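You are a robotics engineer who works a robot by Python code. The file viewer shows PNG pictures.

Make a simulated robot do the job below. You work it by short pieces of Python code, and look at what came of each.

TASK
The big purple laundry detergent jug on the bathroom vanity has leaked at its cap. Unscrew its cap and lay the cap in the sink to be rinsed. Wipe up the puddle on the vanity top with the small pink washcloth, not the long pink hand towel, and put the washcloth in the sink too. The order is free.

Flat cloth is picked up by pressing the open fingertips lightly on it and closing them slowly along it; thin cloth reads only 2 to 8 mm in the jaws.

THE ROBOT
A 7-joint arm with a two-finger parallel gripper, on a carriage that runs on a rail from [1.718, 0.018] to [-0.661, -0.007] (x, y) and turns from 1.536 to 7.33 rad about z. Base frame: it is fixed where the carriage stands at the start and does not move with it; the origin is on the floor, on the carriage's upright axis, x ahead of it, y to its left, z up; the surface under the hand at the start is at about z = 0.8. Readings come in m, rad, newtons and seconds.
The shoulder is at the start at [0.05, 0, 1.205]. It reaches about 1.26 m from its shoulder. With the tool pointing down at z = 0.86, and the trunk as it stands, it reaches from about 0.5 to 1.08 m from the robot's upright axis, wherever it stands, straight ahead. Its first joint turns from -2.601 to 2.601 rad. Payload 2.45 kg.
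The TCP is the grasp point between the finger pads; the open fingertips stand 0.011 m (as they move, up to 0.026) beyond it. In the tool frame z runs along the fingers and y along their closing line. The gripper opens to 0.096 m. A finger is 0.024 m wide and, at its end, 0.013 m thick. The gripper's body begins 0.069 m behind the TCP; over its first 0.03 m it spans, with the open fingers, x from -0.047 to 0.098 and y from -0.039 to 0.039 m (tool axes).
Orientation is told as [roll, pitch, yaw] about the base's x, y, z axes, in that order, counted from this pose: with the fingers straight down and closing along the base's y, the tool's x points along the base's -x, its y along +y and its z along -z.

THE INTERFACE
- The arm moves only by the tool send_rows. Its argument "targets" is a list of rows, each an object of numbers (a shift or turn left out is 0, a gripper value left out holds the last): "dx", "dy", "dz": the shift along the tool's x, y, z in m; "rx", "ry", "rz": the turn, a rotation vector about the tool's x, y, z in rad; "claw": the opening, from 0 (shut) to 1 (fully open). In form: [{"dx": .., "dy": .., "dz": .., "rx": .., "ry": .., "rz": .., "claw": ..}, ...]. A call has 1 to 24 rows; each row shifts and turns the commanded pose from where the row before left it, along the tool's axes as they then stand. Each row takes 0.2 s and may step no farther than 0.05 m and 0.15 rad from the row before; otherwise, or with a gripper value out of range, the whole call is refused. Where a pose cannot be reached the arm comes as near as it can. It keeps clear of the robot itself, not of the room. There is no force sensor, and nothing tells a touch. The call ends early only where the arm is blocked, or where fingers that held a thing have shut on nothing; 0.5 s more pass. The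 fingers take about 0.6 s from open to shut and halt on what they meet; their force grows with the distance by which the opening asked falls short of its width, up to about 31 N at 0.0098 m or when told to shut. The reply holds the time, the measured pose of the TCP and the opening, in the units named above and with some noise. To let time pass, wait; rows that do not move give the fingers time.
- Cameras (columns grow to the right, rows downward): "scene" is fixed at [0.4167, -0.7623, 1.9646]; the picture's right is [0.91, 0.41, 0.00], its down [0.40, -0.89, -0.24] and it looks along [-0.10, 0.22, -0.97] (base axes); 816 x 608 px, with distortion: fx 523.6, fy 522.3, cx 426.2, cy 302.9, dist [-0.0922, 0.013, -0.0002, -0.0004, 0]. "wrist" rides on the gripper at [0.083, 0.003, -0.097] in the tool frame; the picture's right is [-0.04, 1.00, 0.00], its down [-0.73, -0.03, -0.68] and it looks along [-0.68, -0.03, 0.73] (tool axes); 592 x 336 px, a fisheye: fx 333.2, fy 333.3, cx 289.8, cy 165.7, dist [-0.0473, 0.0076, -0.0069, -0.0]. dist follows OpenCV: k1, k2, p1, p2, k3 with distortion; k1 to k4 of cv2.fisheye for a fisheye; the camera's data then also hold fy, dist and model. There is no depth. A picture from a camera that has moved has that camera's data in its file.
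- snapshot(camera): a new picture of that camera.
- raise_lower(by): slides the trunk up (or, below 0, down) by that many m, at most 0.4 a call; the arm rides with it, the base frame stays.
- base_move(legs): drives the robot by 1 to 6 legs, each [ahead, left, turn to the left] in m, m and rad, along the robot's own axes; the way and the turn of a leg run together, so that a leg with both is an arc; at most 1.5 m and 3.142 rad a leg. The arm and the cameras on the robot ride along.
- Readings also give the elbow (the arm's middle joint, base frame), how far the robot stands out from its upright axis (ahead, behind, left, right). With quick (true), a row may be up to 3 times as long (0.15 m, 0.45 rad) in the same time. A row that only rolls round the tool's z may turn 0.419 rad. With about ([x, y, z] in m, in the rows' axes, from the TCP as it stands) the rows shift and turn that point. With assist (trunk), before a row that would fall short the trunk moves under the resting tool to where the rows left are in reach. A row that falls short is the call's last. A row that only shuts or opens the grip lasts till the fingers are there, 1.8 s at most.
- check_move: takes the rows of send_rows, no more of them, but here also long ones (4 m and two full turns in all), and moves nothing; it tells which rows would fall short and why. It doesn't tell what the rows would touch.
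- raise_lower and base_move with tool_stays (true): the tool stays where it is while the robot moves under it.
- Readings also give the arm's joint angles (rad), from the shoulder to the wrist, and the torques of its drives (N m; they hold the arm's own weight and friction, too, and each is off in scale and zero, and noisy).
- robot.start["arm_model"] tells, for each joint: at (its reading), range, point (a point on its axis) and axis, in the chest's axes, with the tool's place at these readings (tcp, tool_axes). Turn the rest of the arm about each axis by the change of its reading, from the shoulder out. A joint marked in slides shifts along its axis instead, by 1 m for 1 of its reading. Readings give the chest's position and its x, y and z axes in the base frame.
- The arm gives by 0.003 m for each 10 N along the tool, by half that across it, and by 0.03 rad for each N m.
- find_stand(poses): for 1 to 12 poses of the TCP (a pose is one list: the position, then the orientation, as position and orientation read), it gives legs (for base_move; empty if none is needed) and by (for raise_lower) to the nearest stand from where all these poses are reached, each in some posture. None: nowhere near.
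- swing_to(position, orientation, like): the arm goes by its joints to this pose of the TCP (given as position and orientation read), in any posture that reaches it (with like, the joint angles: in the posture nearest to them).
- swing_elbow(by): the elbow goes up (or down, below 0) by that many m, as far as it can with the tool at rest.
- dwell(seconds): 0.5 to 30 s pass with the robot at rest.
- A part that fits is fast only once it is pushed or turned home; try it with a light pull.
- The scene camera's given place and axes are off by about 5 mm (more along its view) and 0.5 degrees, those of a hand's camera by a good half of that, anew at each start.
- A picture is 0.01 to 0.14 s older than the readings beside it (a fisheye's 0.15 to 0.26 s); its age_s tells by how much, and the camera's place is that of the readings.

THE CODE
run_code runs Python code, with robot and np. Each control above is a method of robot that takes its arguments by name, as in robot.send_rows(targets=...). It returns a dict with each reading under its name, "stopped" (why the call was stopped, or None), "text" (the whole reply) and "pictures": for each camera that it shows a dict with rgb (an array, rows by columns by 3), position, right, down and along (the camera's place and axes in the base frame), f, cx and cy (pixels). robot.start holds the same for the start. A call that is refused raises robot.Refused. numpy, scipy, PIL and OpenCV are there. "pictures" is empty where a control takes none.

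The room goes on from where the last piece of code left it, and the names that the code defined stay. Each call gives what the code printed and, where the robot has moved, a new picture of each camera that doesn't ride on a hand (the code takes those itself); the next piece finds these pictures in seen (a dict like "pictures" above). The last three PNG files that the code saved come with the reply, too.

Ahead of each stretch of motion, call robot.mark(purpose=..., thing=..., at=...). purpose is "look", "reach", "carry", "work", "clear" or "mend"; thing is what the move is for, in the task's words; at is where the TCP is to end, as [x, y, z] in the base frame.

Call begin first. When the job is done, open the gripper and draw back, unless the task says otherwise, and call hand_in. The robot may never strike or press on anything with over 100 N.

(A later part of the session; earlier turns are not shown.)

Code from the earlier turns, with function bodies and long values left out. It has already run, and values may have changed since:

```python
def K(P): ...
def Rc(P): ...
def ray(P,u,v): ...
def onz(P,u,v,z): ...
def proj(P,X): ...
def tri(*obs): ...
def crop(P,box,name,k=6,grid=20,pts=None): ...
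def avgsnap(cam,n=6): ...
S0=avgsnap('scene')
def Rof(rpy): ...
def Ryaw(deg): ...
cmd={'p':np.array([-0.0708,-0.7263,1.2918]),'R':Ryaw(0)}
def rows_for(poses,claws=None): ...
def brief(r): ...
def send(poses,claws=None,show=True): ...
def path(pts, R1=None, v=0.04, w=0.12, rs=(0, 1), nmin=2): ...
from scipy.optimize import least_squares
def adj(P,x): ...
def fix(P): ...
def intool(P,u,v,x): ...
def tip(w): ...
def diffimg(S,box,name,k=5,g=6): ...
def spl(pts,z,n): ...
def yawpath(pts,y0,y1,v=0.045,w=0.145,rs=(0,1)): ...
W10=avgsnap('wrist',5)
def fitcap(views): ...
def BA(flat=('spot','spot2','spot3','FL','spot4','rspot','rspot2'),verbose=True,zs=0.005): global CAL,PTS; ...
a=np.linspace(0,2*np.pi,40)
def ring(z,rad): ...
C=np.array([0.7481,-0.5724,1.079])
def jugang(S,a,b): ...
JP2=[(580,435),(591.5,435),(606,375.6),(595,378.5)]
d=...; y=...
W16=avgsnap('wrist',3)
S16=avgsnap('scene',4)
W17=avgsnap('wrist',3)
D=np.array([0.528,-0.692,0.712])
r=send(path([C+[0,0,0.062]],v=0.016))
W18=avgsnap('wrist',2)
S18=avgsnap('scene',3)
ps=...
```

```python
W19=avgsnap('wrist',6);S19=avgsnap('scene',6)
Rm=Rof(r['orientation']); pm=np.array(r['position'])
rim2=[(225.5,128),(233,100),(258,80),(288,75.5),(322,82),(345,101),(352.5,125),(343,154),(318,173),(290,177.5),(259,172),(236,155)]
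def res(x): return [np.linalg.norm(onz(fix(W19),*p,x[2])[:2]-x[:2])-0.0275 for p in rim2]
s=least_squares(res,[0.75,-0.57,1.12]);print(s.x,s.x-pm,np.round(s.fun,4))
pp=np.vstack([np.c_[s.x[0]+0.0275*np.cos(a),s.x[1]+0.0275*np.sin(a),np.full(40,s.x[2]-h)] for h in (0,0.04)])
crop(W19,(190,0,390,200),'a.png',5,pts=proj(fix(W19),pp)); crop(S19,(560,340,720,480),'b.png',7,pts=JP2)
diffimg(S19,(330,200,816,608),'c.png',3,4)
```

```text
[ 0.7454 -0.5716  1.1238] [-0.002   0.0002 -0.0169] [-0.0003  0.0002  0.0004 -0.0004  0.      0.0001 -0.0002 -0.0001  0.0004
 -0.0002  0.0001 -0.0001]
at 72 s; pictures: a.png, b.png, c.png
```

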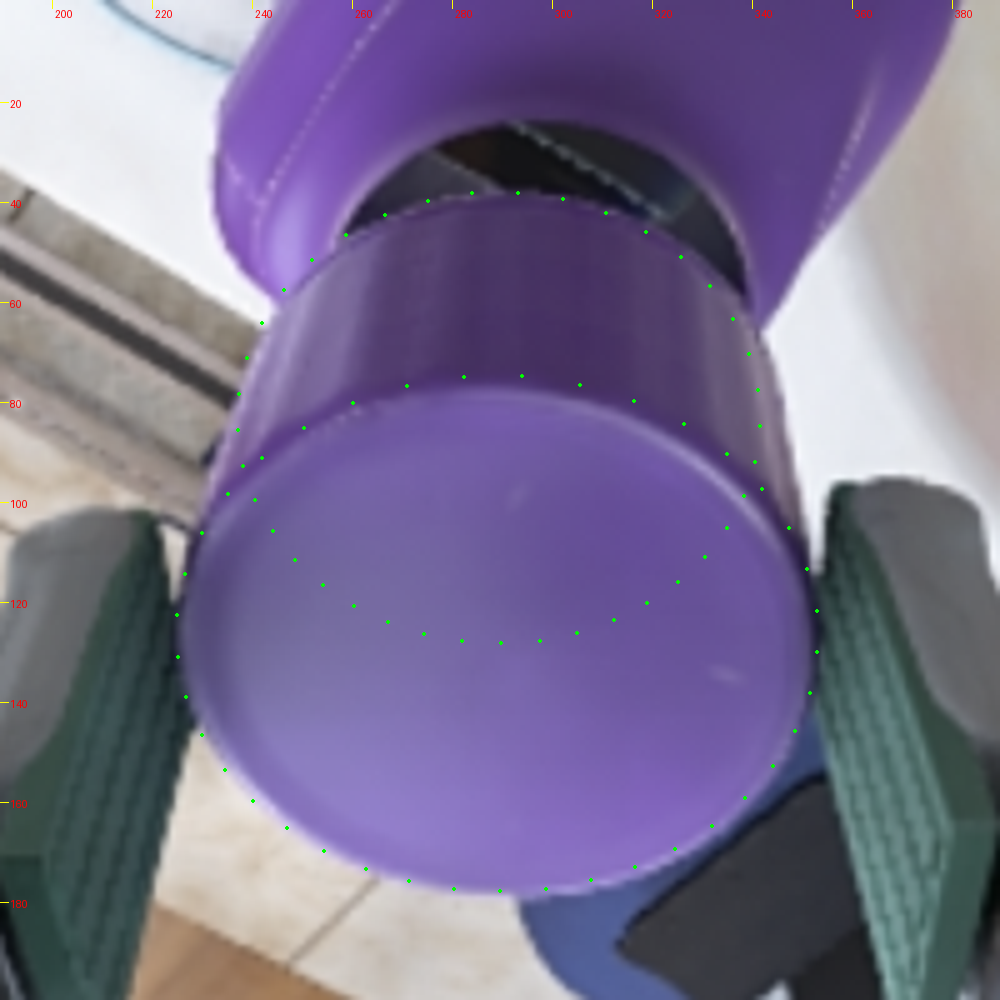

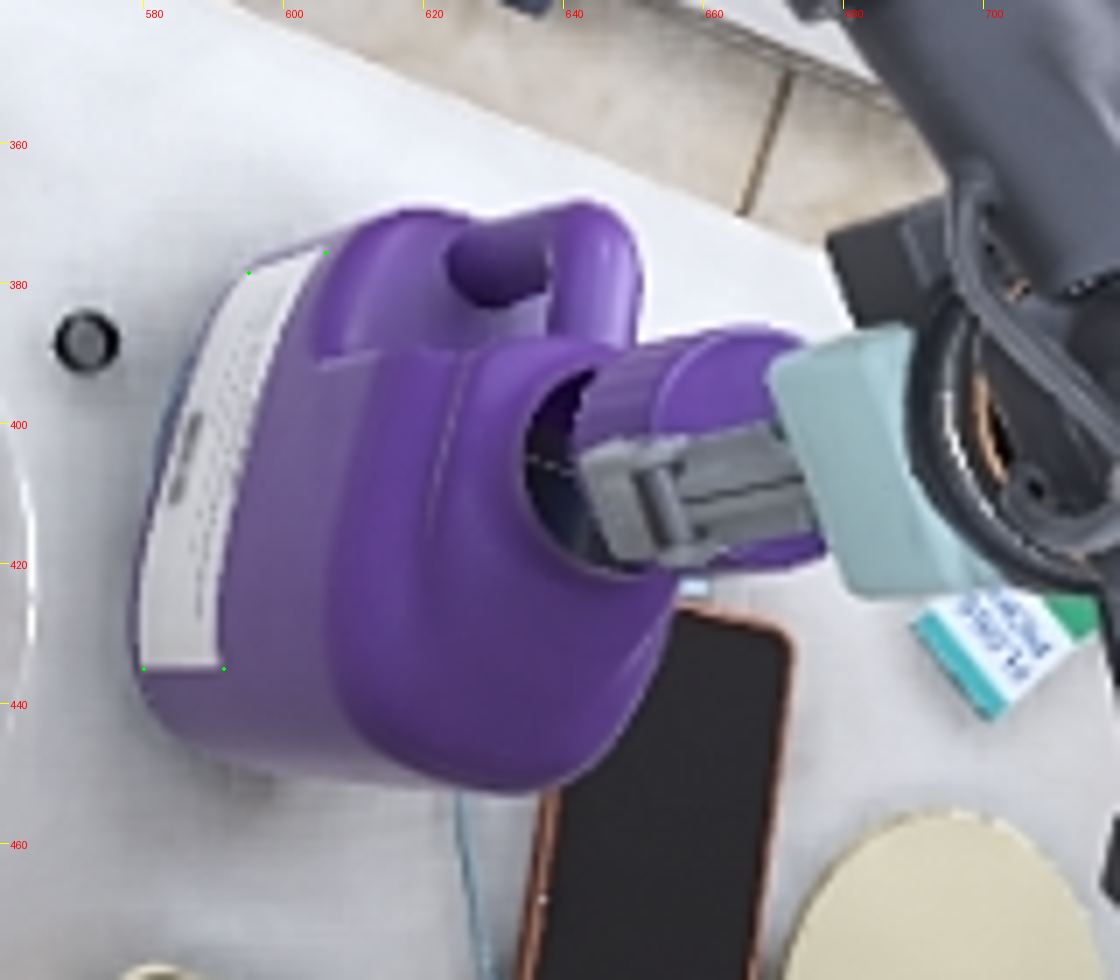

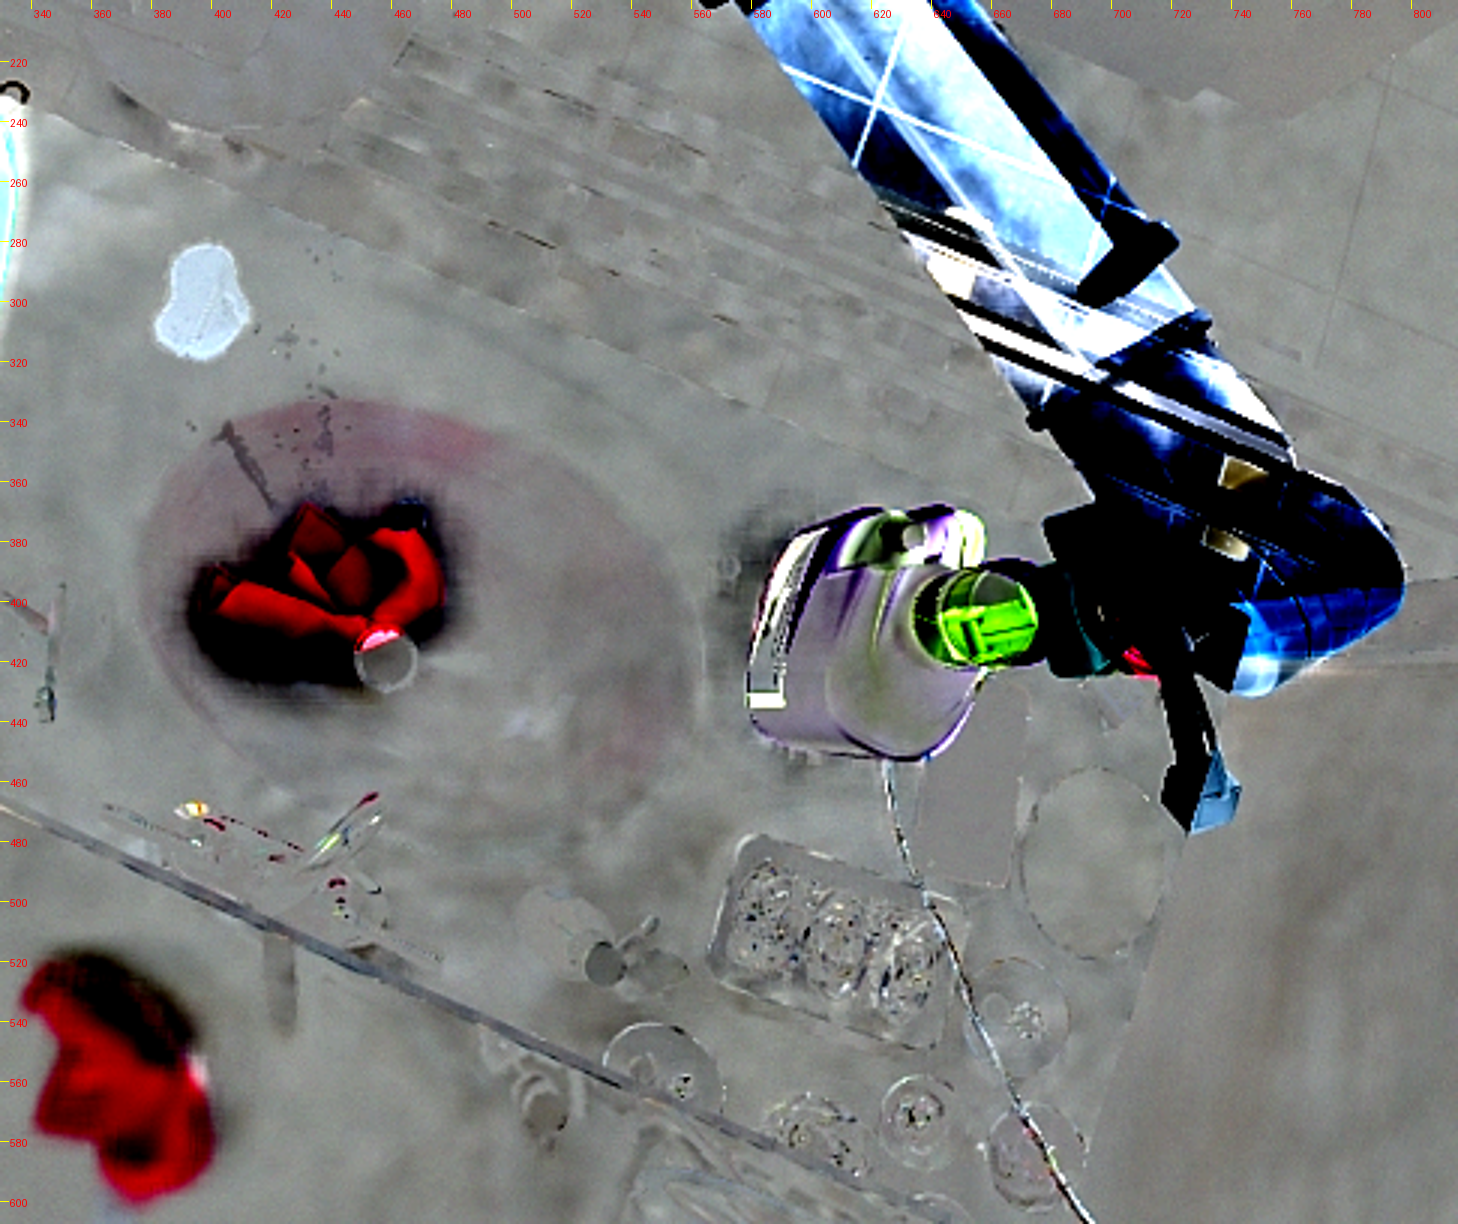

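```python
nW=[(256.5,47),(268,33),(283,25.5),(298,23.3),(316,27),(331,38),(339,55)]
nS=[(644,391.7),(638,396),(634.5,404),(636,413),(642,419.5),(649,421.5)]
print(fitcap([(fix(W19),nW,0.0005),(fix(S19),nS,0.001)]))
cS=[(652.5,399),(656,390.5),(666,385.7),(674,387),(668,421),(677,418.5)]
print(fitcap([(fix(W19),rim2,0.0005),(fix(S19),cS,0.001)]))
print(onz(fix(S19),478,398,0.70),onz(fix(S19),469,408,0.70))
```

```text
(array([ 0.7426, -0.5749,  1.0578,  0.0257]), array([-0.2, -0.1, -0.2,  0.2,  0.6,  0.4, -0.3,  0.9, -0.3, -0.5, -0.2,
       -0.2, -0.5]))
(array([ 0.7457, -0.5718,  1.1243,  0.0274]), array([-0.9,  0.2,  0.7, -0.7,  0.2,  0.4, -0.3, -0. ,  0.8, -0.6, -0.1,
       -0.6, -1.9, -0.1,  1.2,  2.1,  0.3,  0.1]))
[ 0.4861 -0.6461  0.7   ] [ 0.4758 -0.6766  0.7   ]
at 72 s; pictures: none, as the robot has not moved
```

```python
D=np.array([0.524,-0.696,0.738])
robot.mark(purpose='carry',thing='cap of the purple detergent jug',at=D.tolist())
ps=yawpath([(0.73,-0.575,1.21),(0.50,-0.64,1.21),(0.526,-0.685,0.99),(D[0],D[1],0.758)],131,10,v=0.036,w=0.135,rs=(0,0.76)); print(len(ps))
assert len(ps)<=24
r=send(ps)
W20=avgsnap('wrist',4);S20=avgsnap('scene',3)
crop(W20,(0,0,592,336),'a.png',2); crop(S20,(370,310,590,500),'b.png',5)
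```

```text
23
t 77.1 pos [0.5225, -0.6956, 0.7564] ori [0.001, 0.001, 0.174] w 0.058 stopped None
  err [-0.0015  0.0004 -0.0016] q [0.972, 1.302, 0.204, 0.209, -0.002, -1.304, -1.147] tau [0.07, 30.51, -7.53, -8.47, -0.05, 0.13, 0.24]
at 77 s; pictures: scene, a.png, b.png
```

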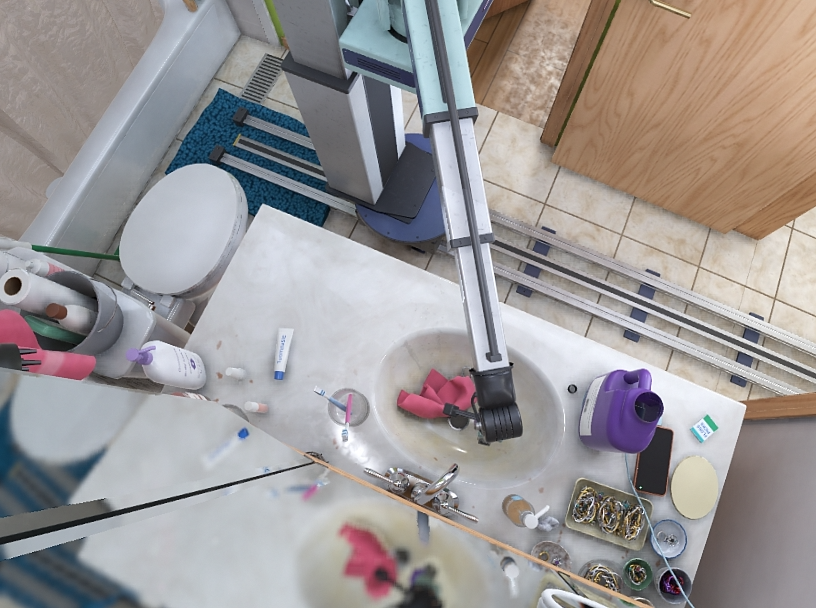

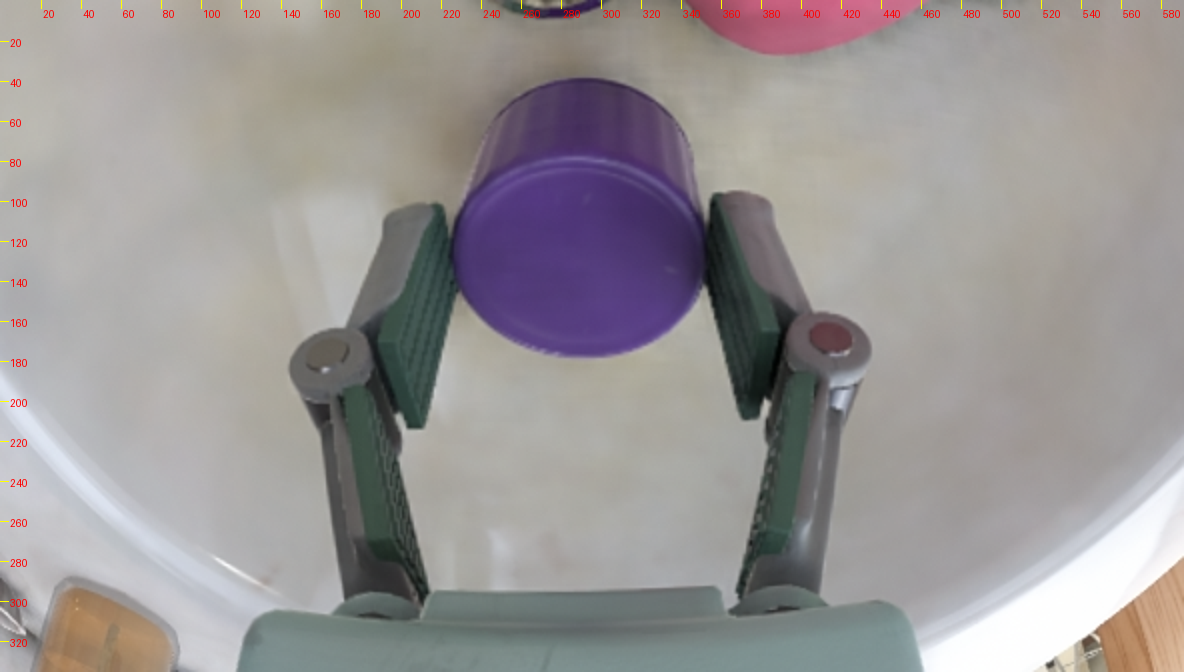

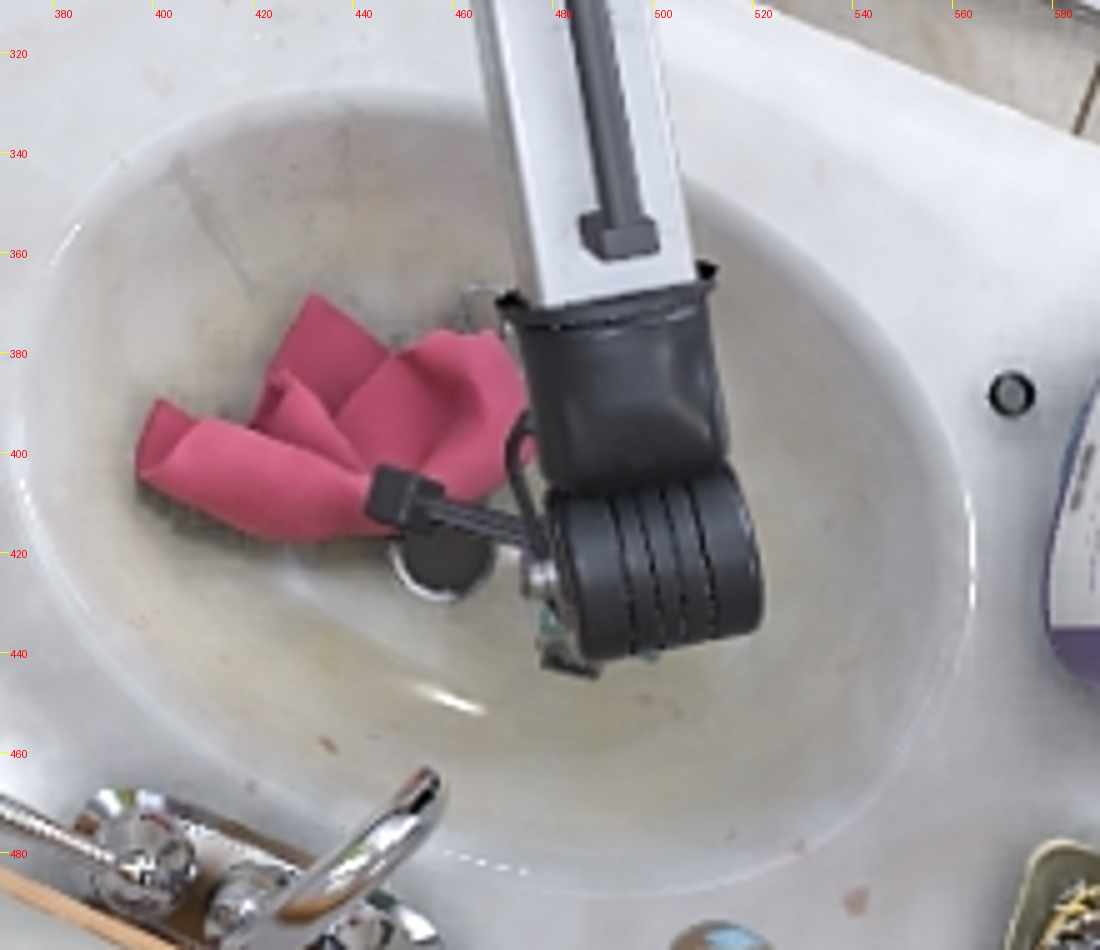

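```python
print(tri((fix(S0),499,449.5),(fix(W10),283,100)),tri((fix(S0),504.5,451.5),(fix(W10),288,110.5)))
r=send(path([D],v=0.008))
W21=avgsnap('wrist',3)
crop(W21,(190,0,390,200),'a.png',4,pts=rim2)
```

```text
(array([ 0.5788, -0.737 ,  0.6931]), [0.0006, 0.0006]) (array([ 0.5912, -0.7359,  0.7043]), [0.0001, 0.0001])
t 78.2 pos [0.52, -0.6962, 0.7429] ori [-0.007, -0.001, 0.175] w 0.058 stopped None
  err [-0.004  -0.0002  0.0049] q [0.974, 1.285, 0.204, 0.211, -0.002, -1.281, -1.148] tau [-1.29, 22.38, -4.24, -2.41, 0.45, 0.61, 0.15]
at 78 s; pictures: scene, a.png
```

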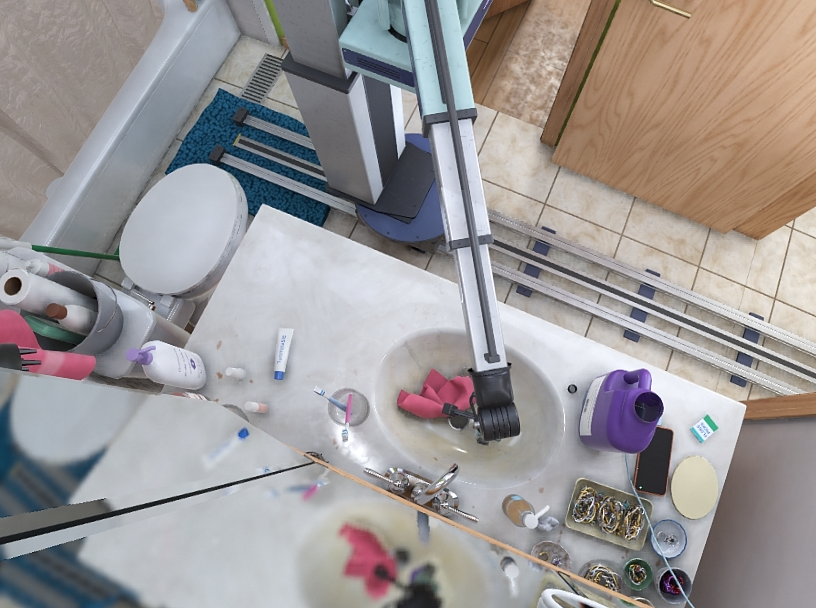

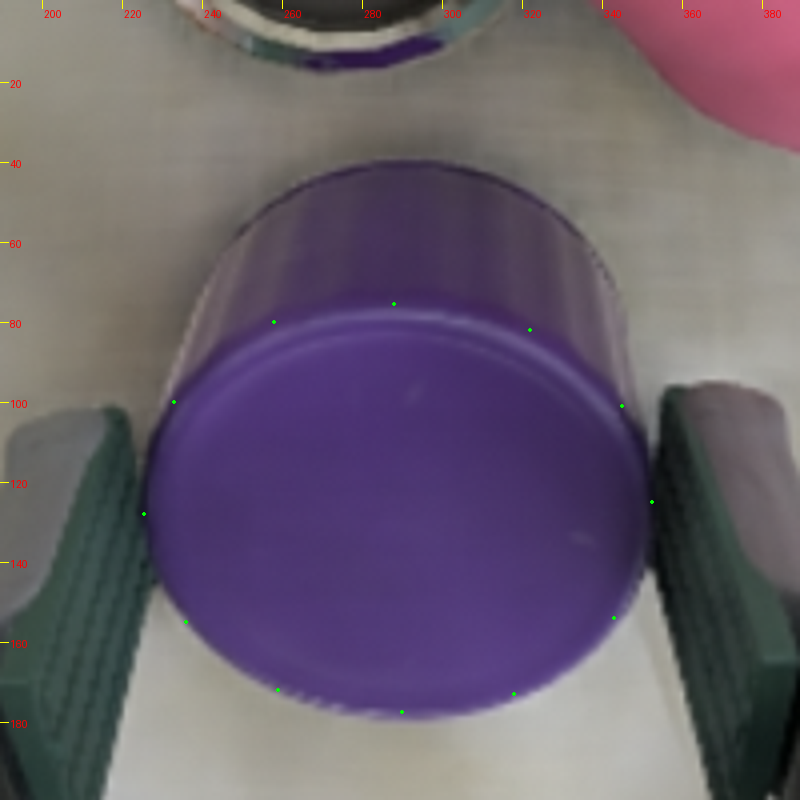

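```python
robot.mark(purpose='clear',thing='cap of the purple detergent jug',at=[0.50,-0.57,1.08])
E=np.array([0.521,-0.696,0.743])
r=send([(E,cmd['R']),(E,cmd['R'])],[0.66,0.85],show=False)
ps=path([(0.521,-0.69,0.90),(0.50,-0.57,1.08)],v=0.04)
r=send(ps,list(np.linspace(0.85,1,len(ps))))
W22=avgsnap('wrist',4);S22=avgsnap('scene',8)
crop(S22,(340,240,700,510),'a.png',4); diffimg(S22,(100,180,816,608),'b.png',2,4); crop(W22,(0,0,592,336),'c.png',2)
print(jugang(S22,(590.5,434.4),(605.8,374.7)))
```

```text
t 82.1 pos [0.4998, -0.569, 1.0791] ori [0.002, 0.003, 0.175] w 0.0958 stopped None
  err [-0.0002  0.001  -0.0009] q [0.902, 1.695, 0.133, 0.138, -0.002, -1.696, -1.077] tau [0.61, 27.43, 4.36, 4.79, -0.02, -0.16, 0.14]
(np.float64(95.86211248430004), array([ 0.7033, -0.5778,  0.897 ]))
at 82 s; pictures: scene, a.png, b.png, c.png
```

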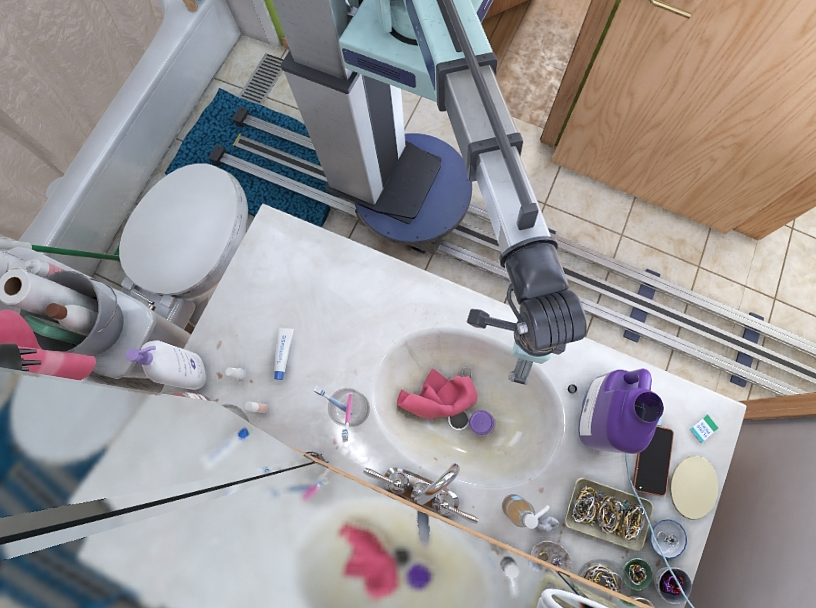

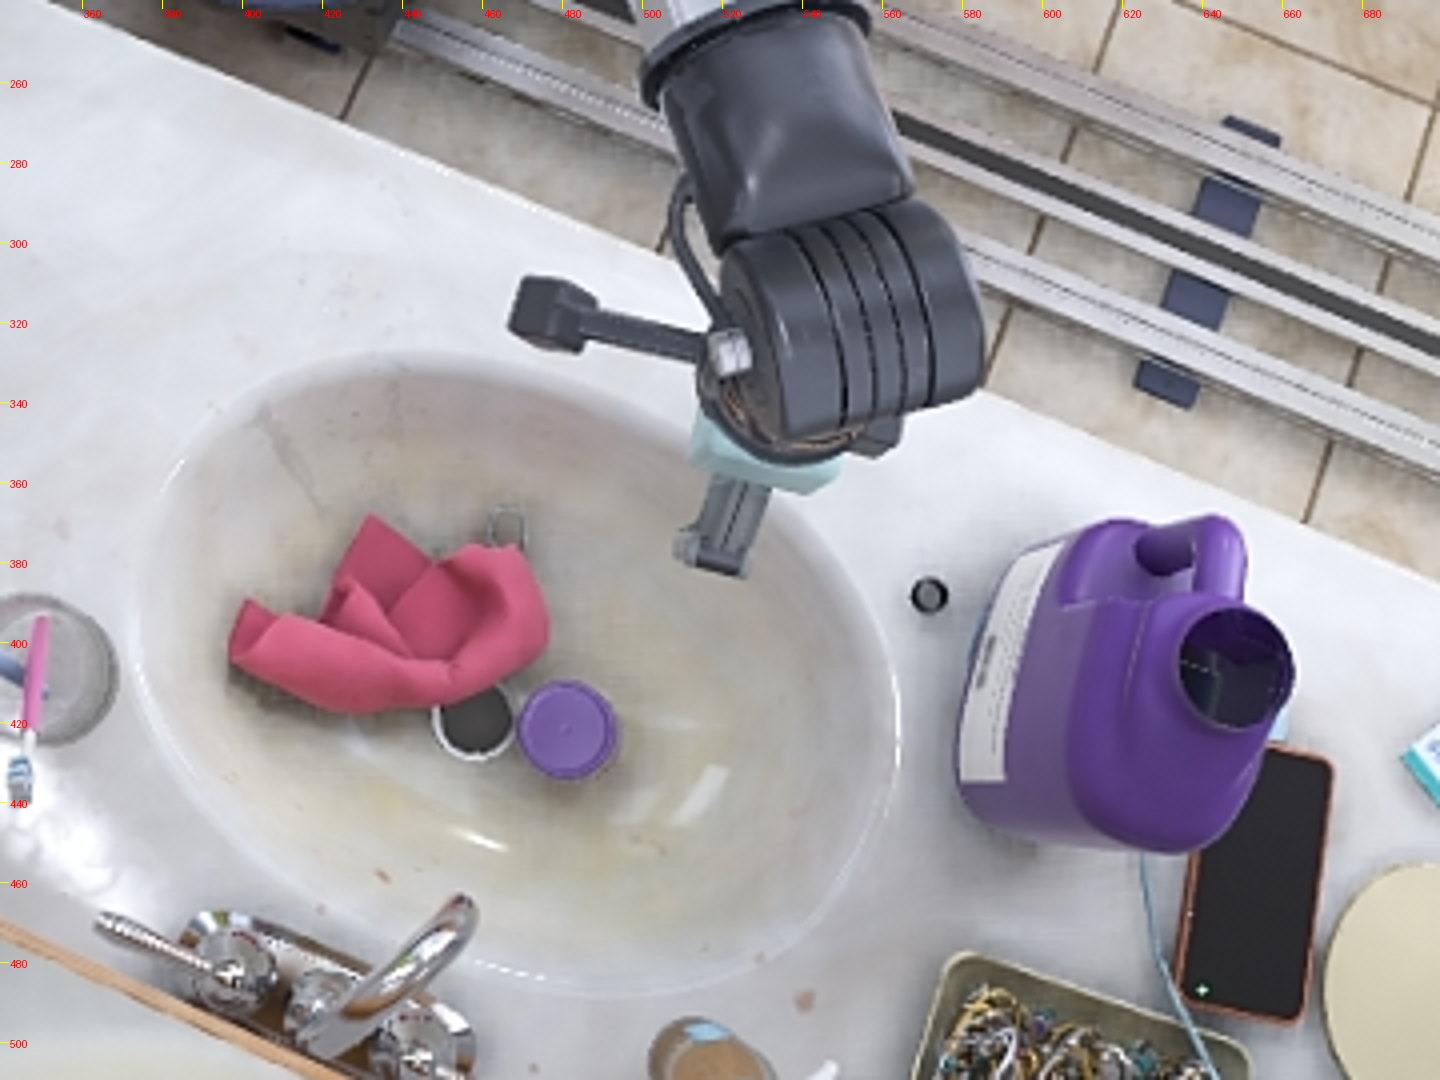

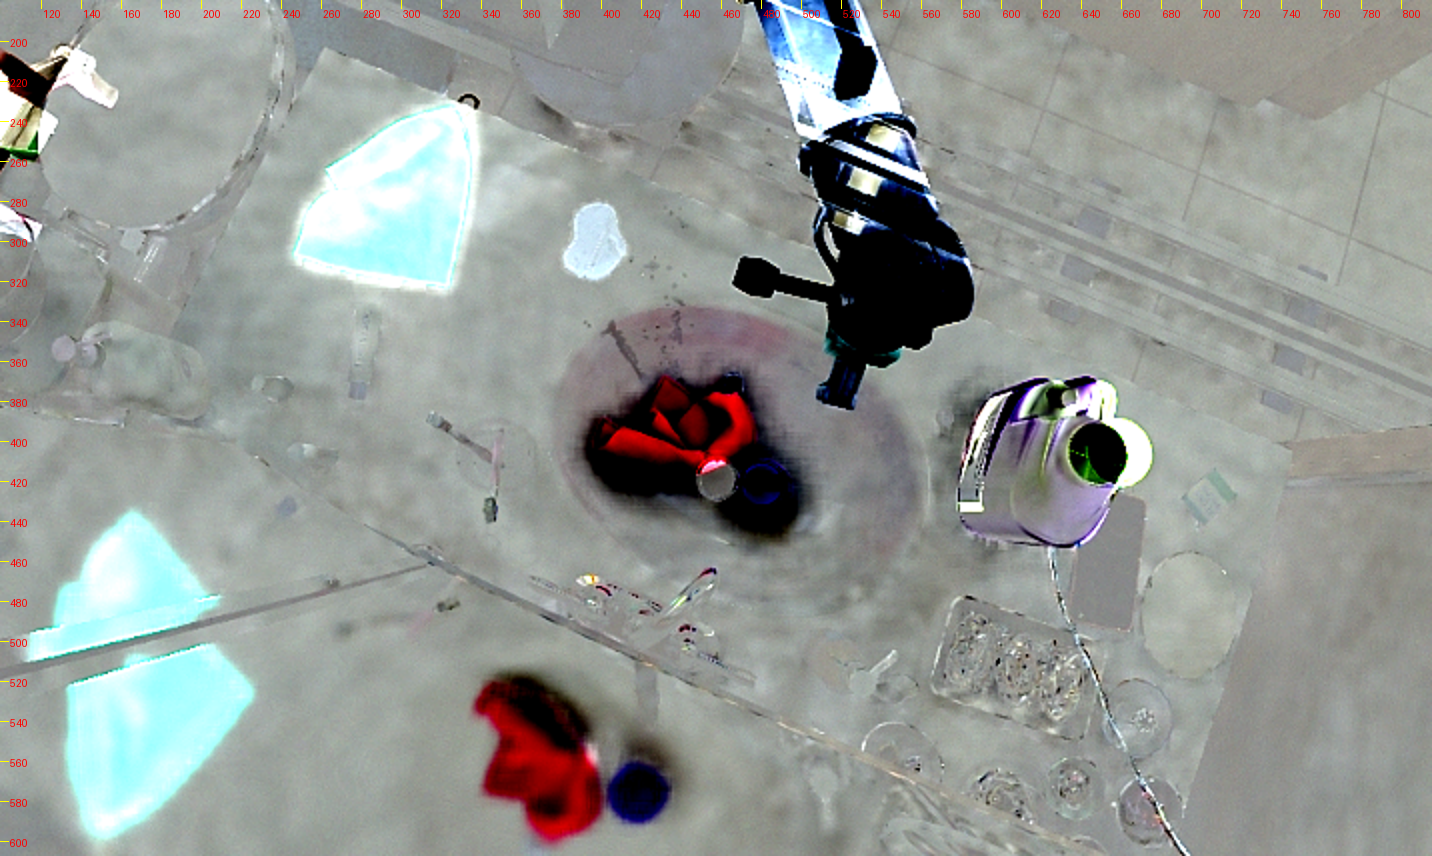

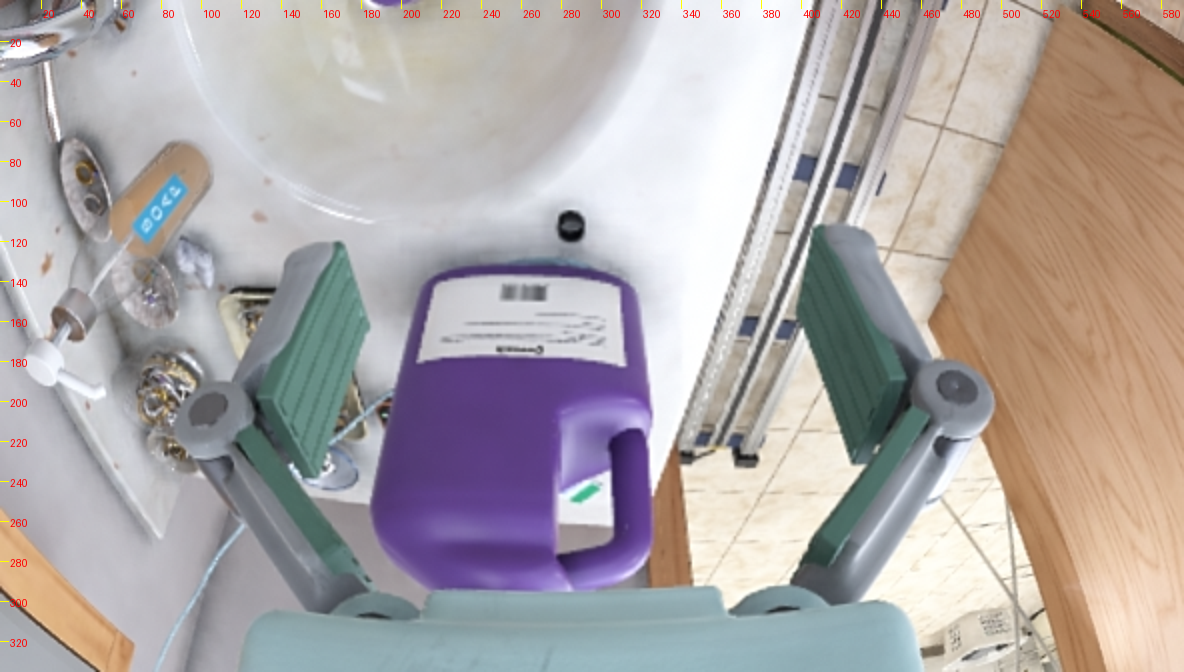

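Request:
hand_in()

```text
Handed in.
```

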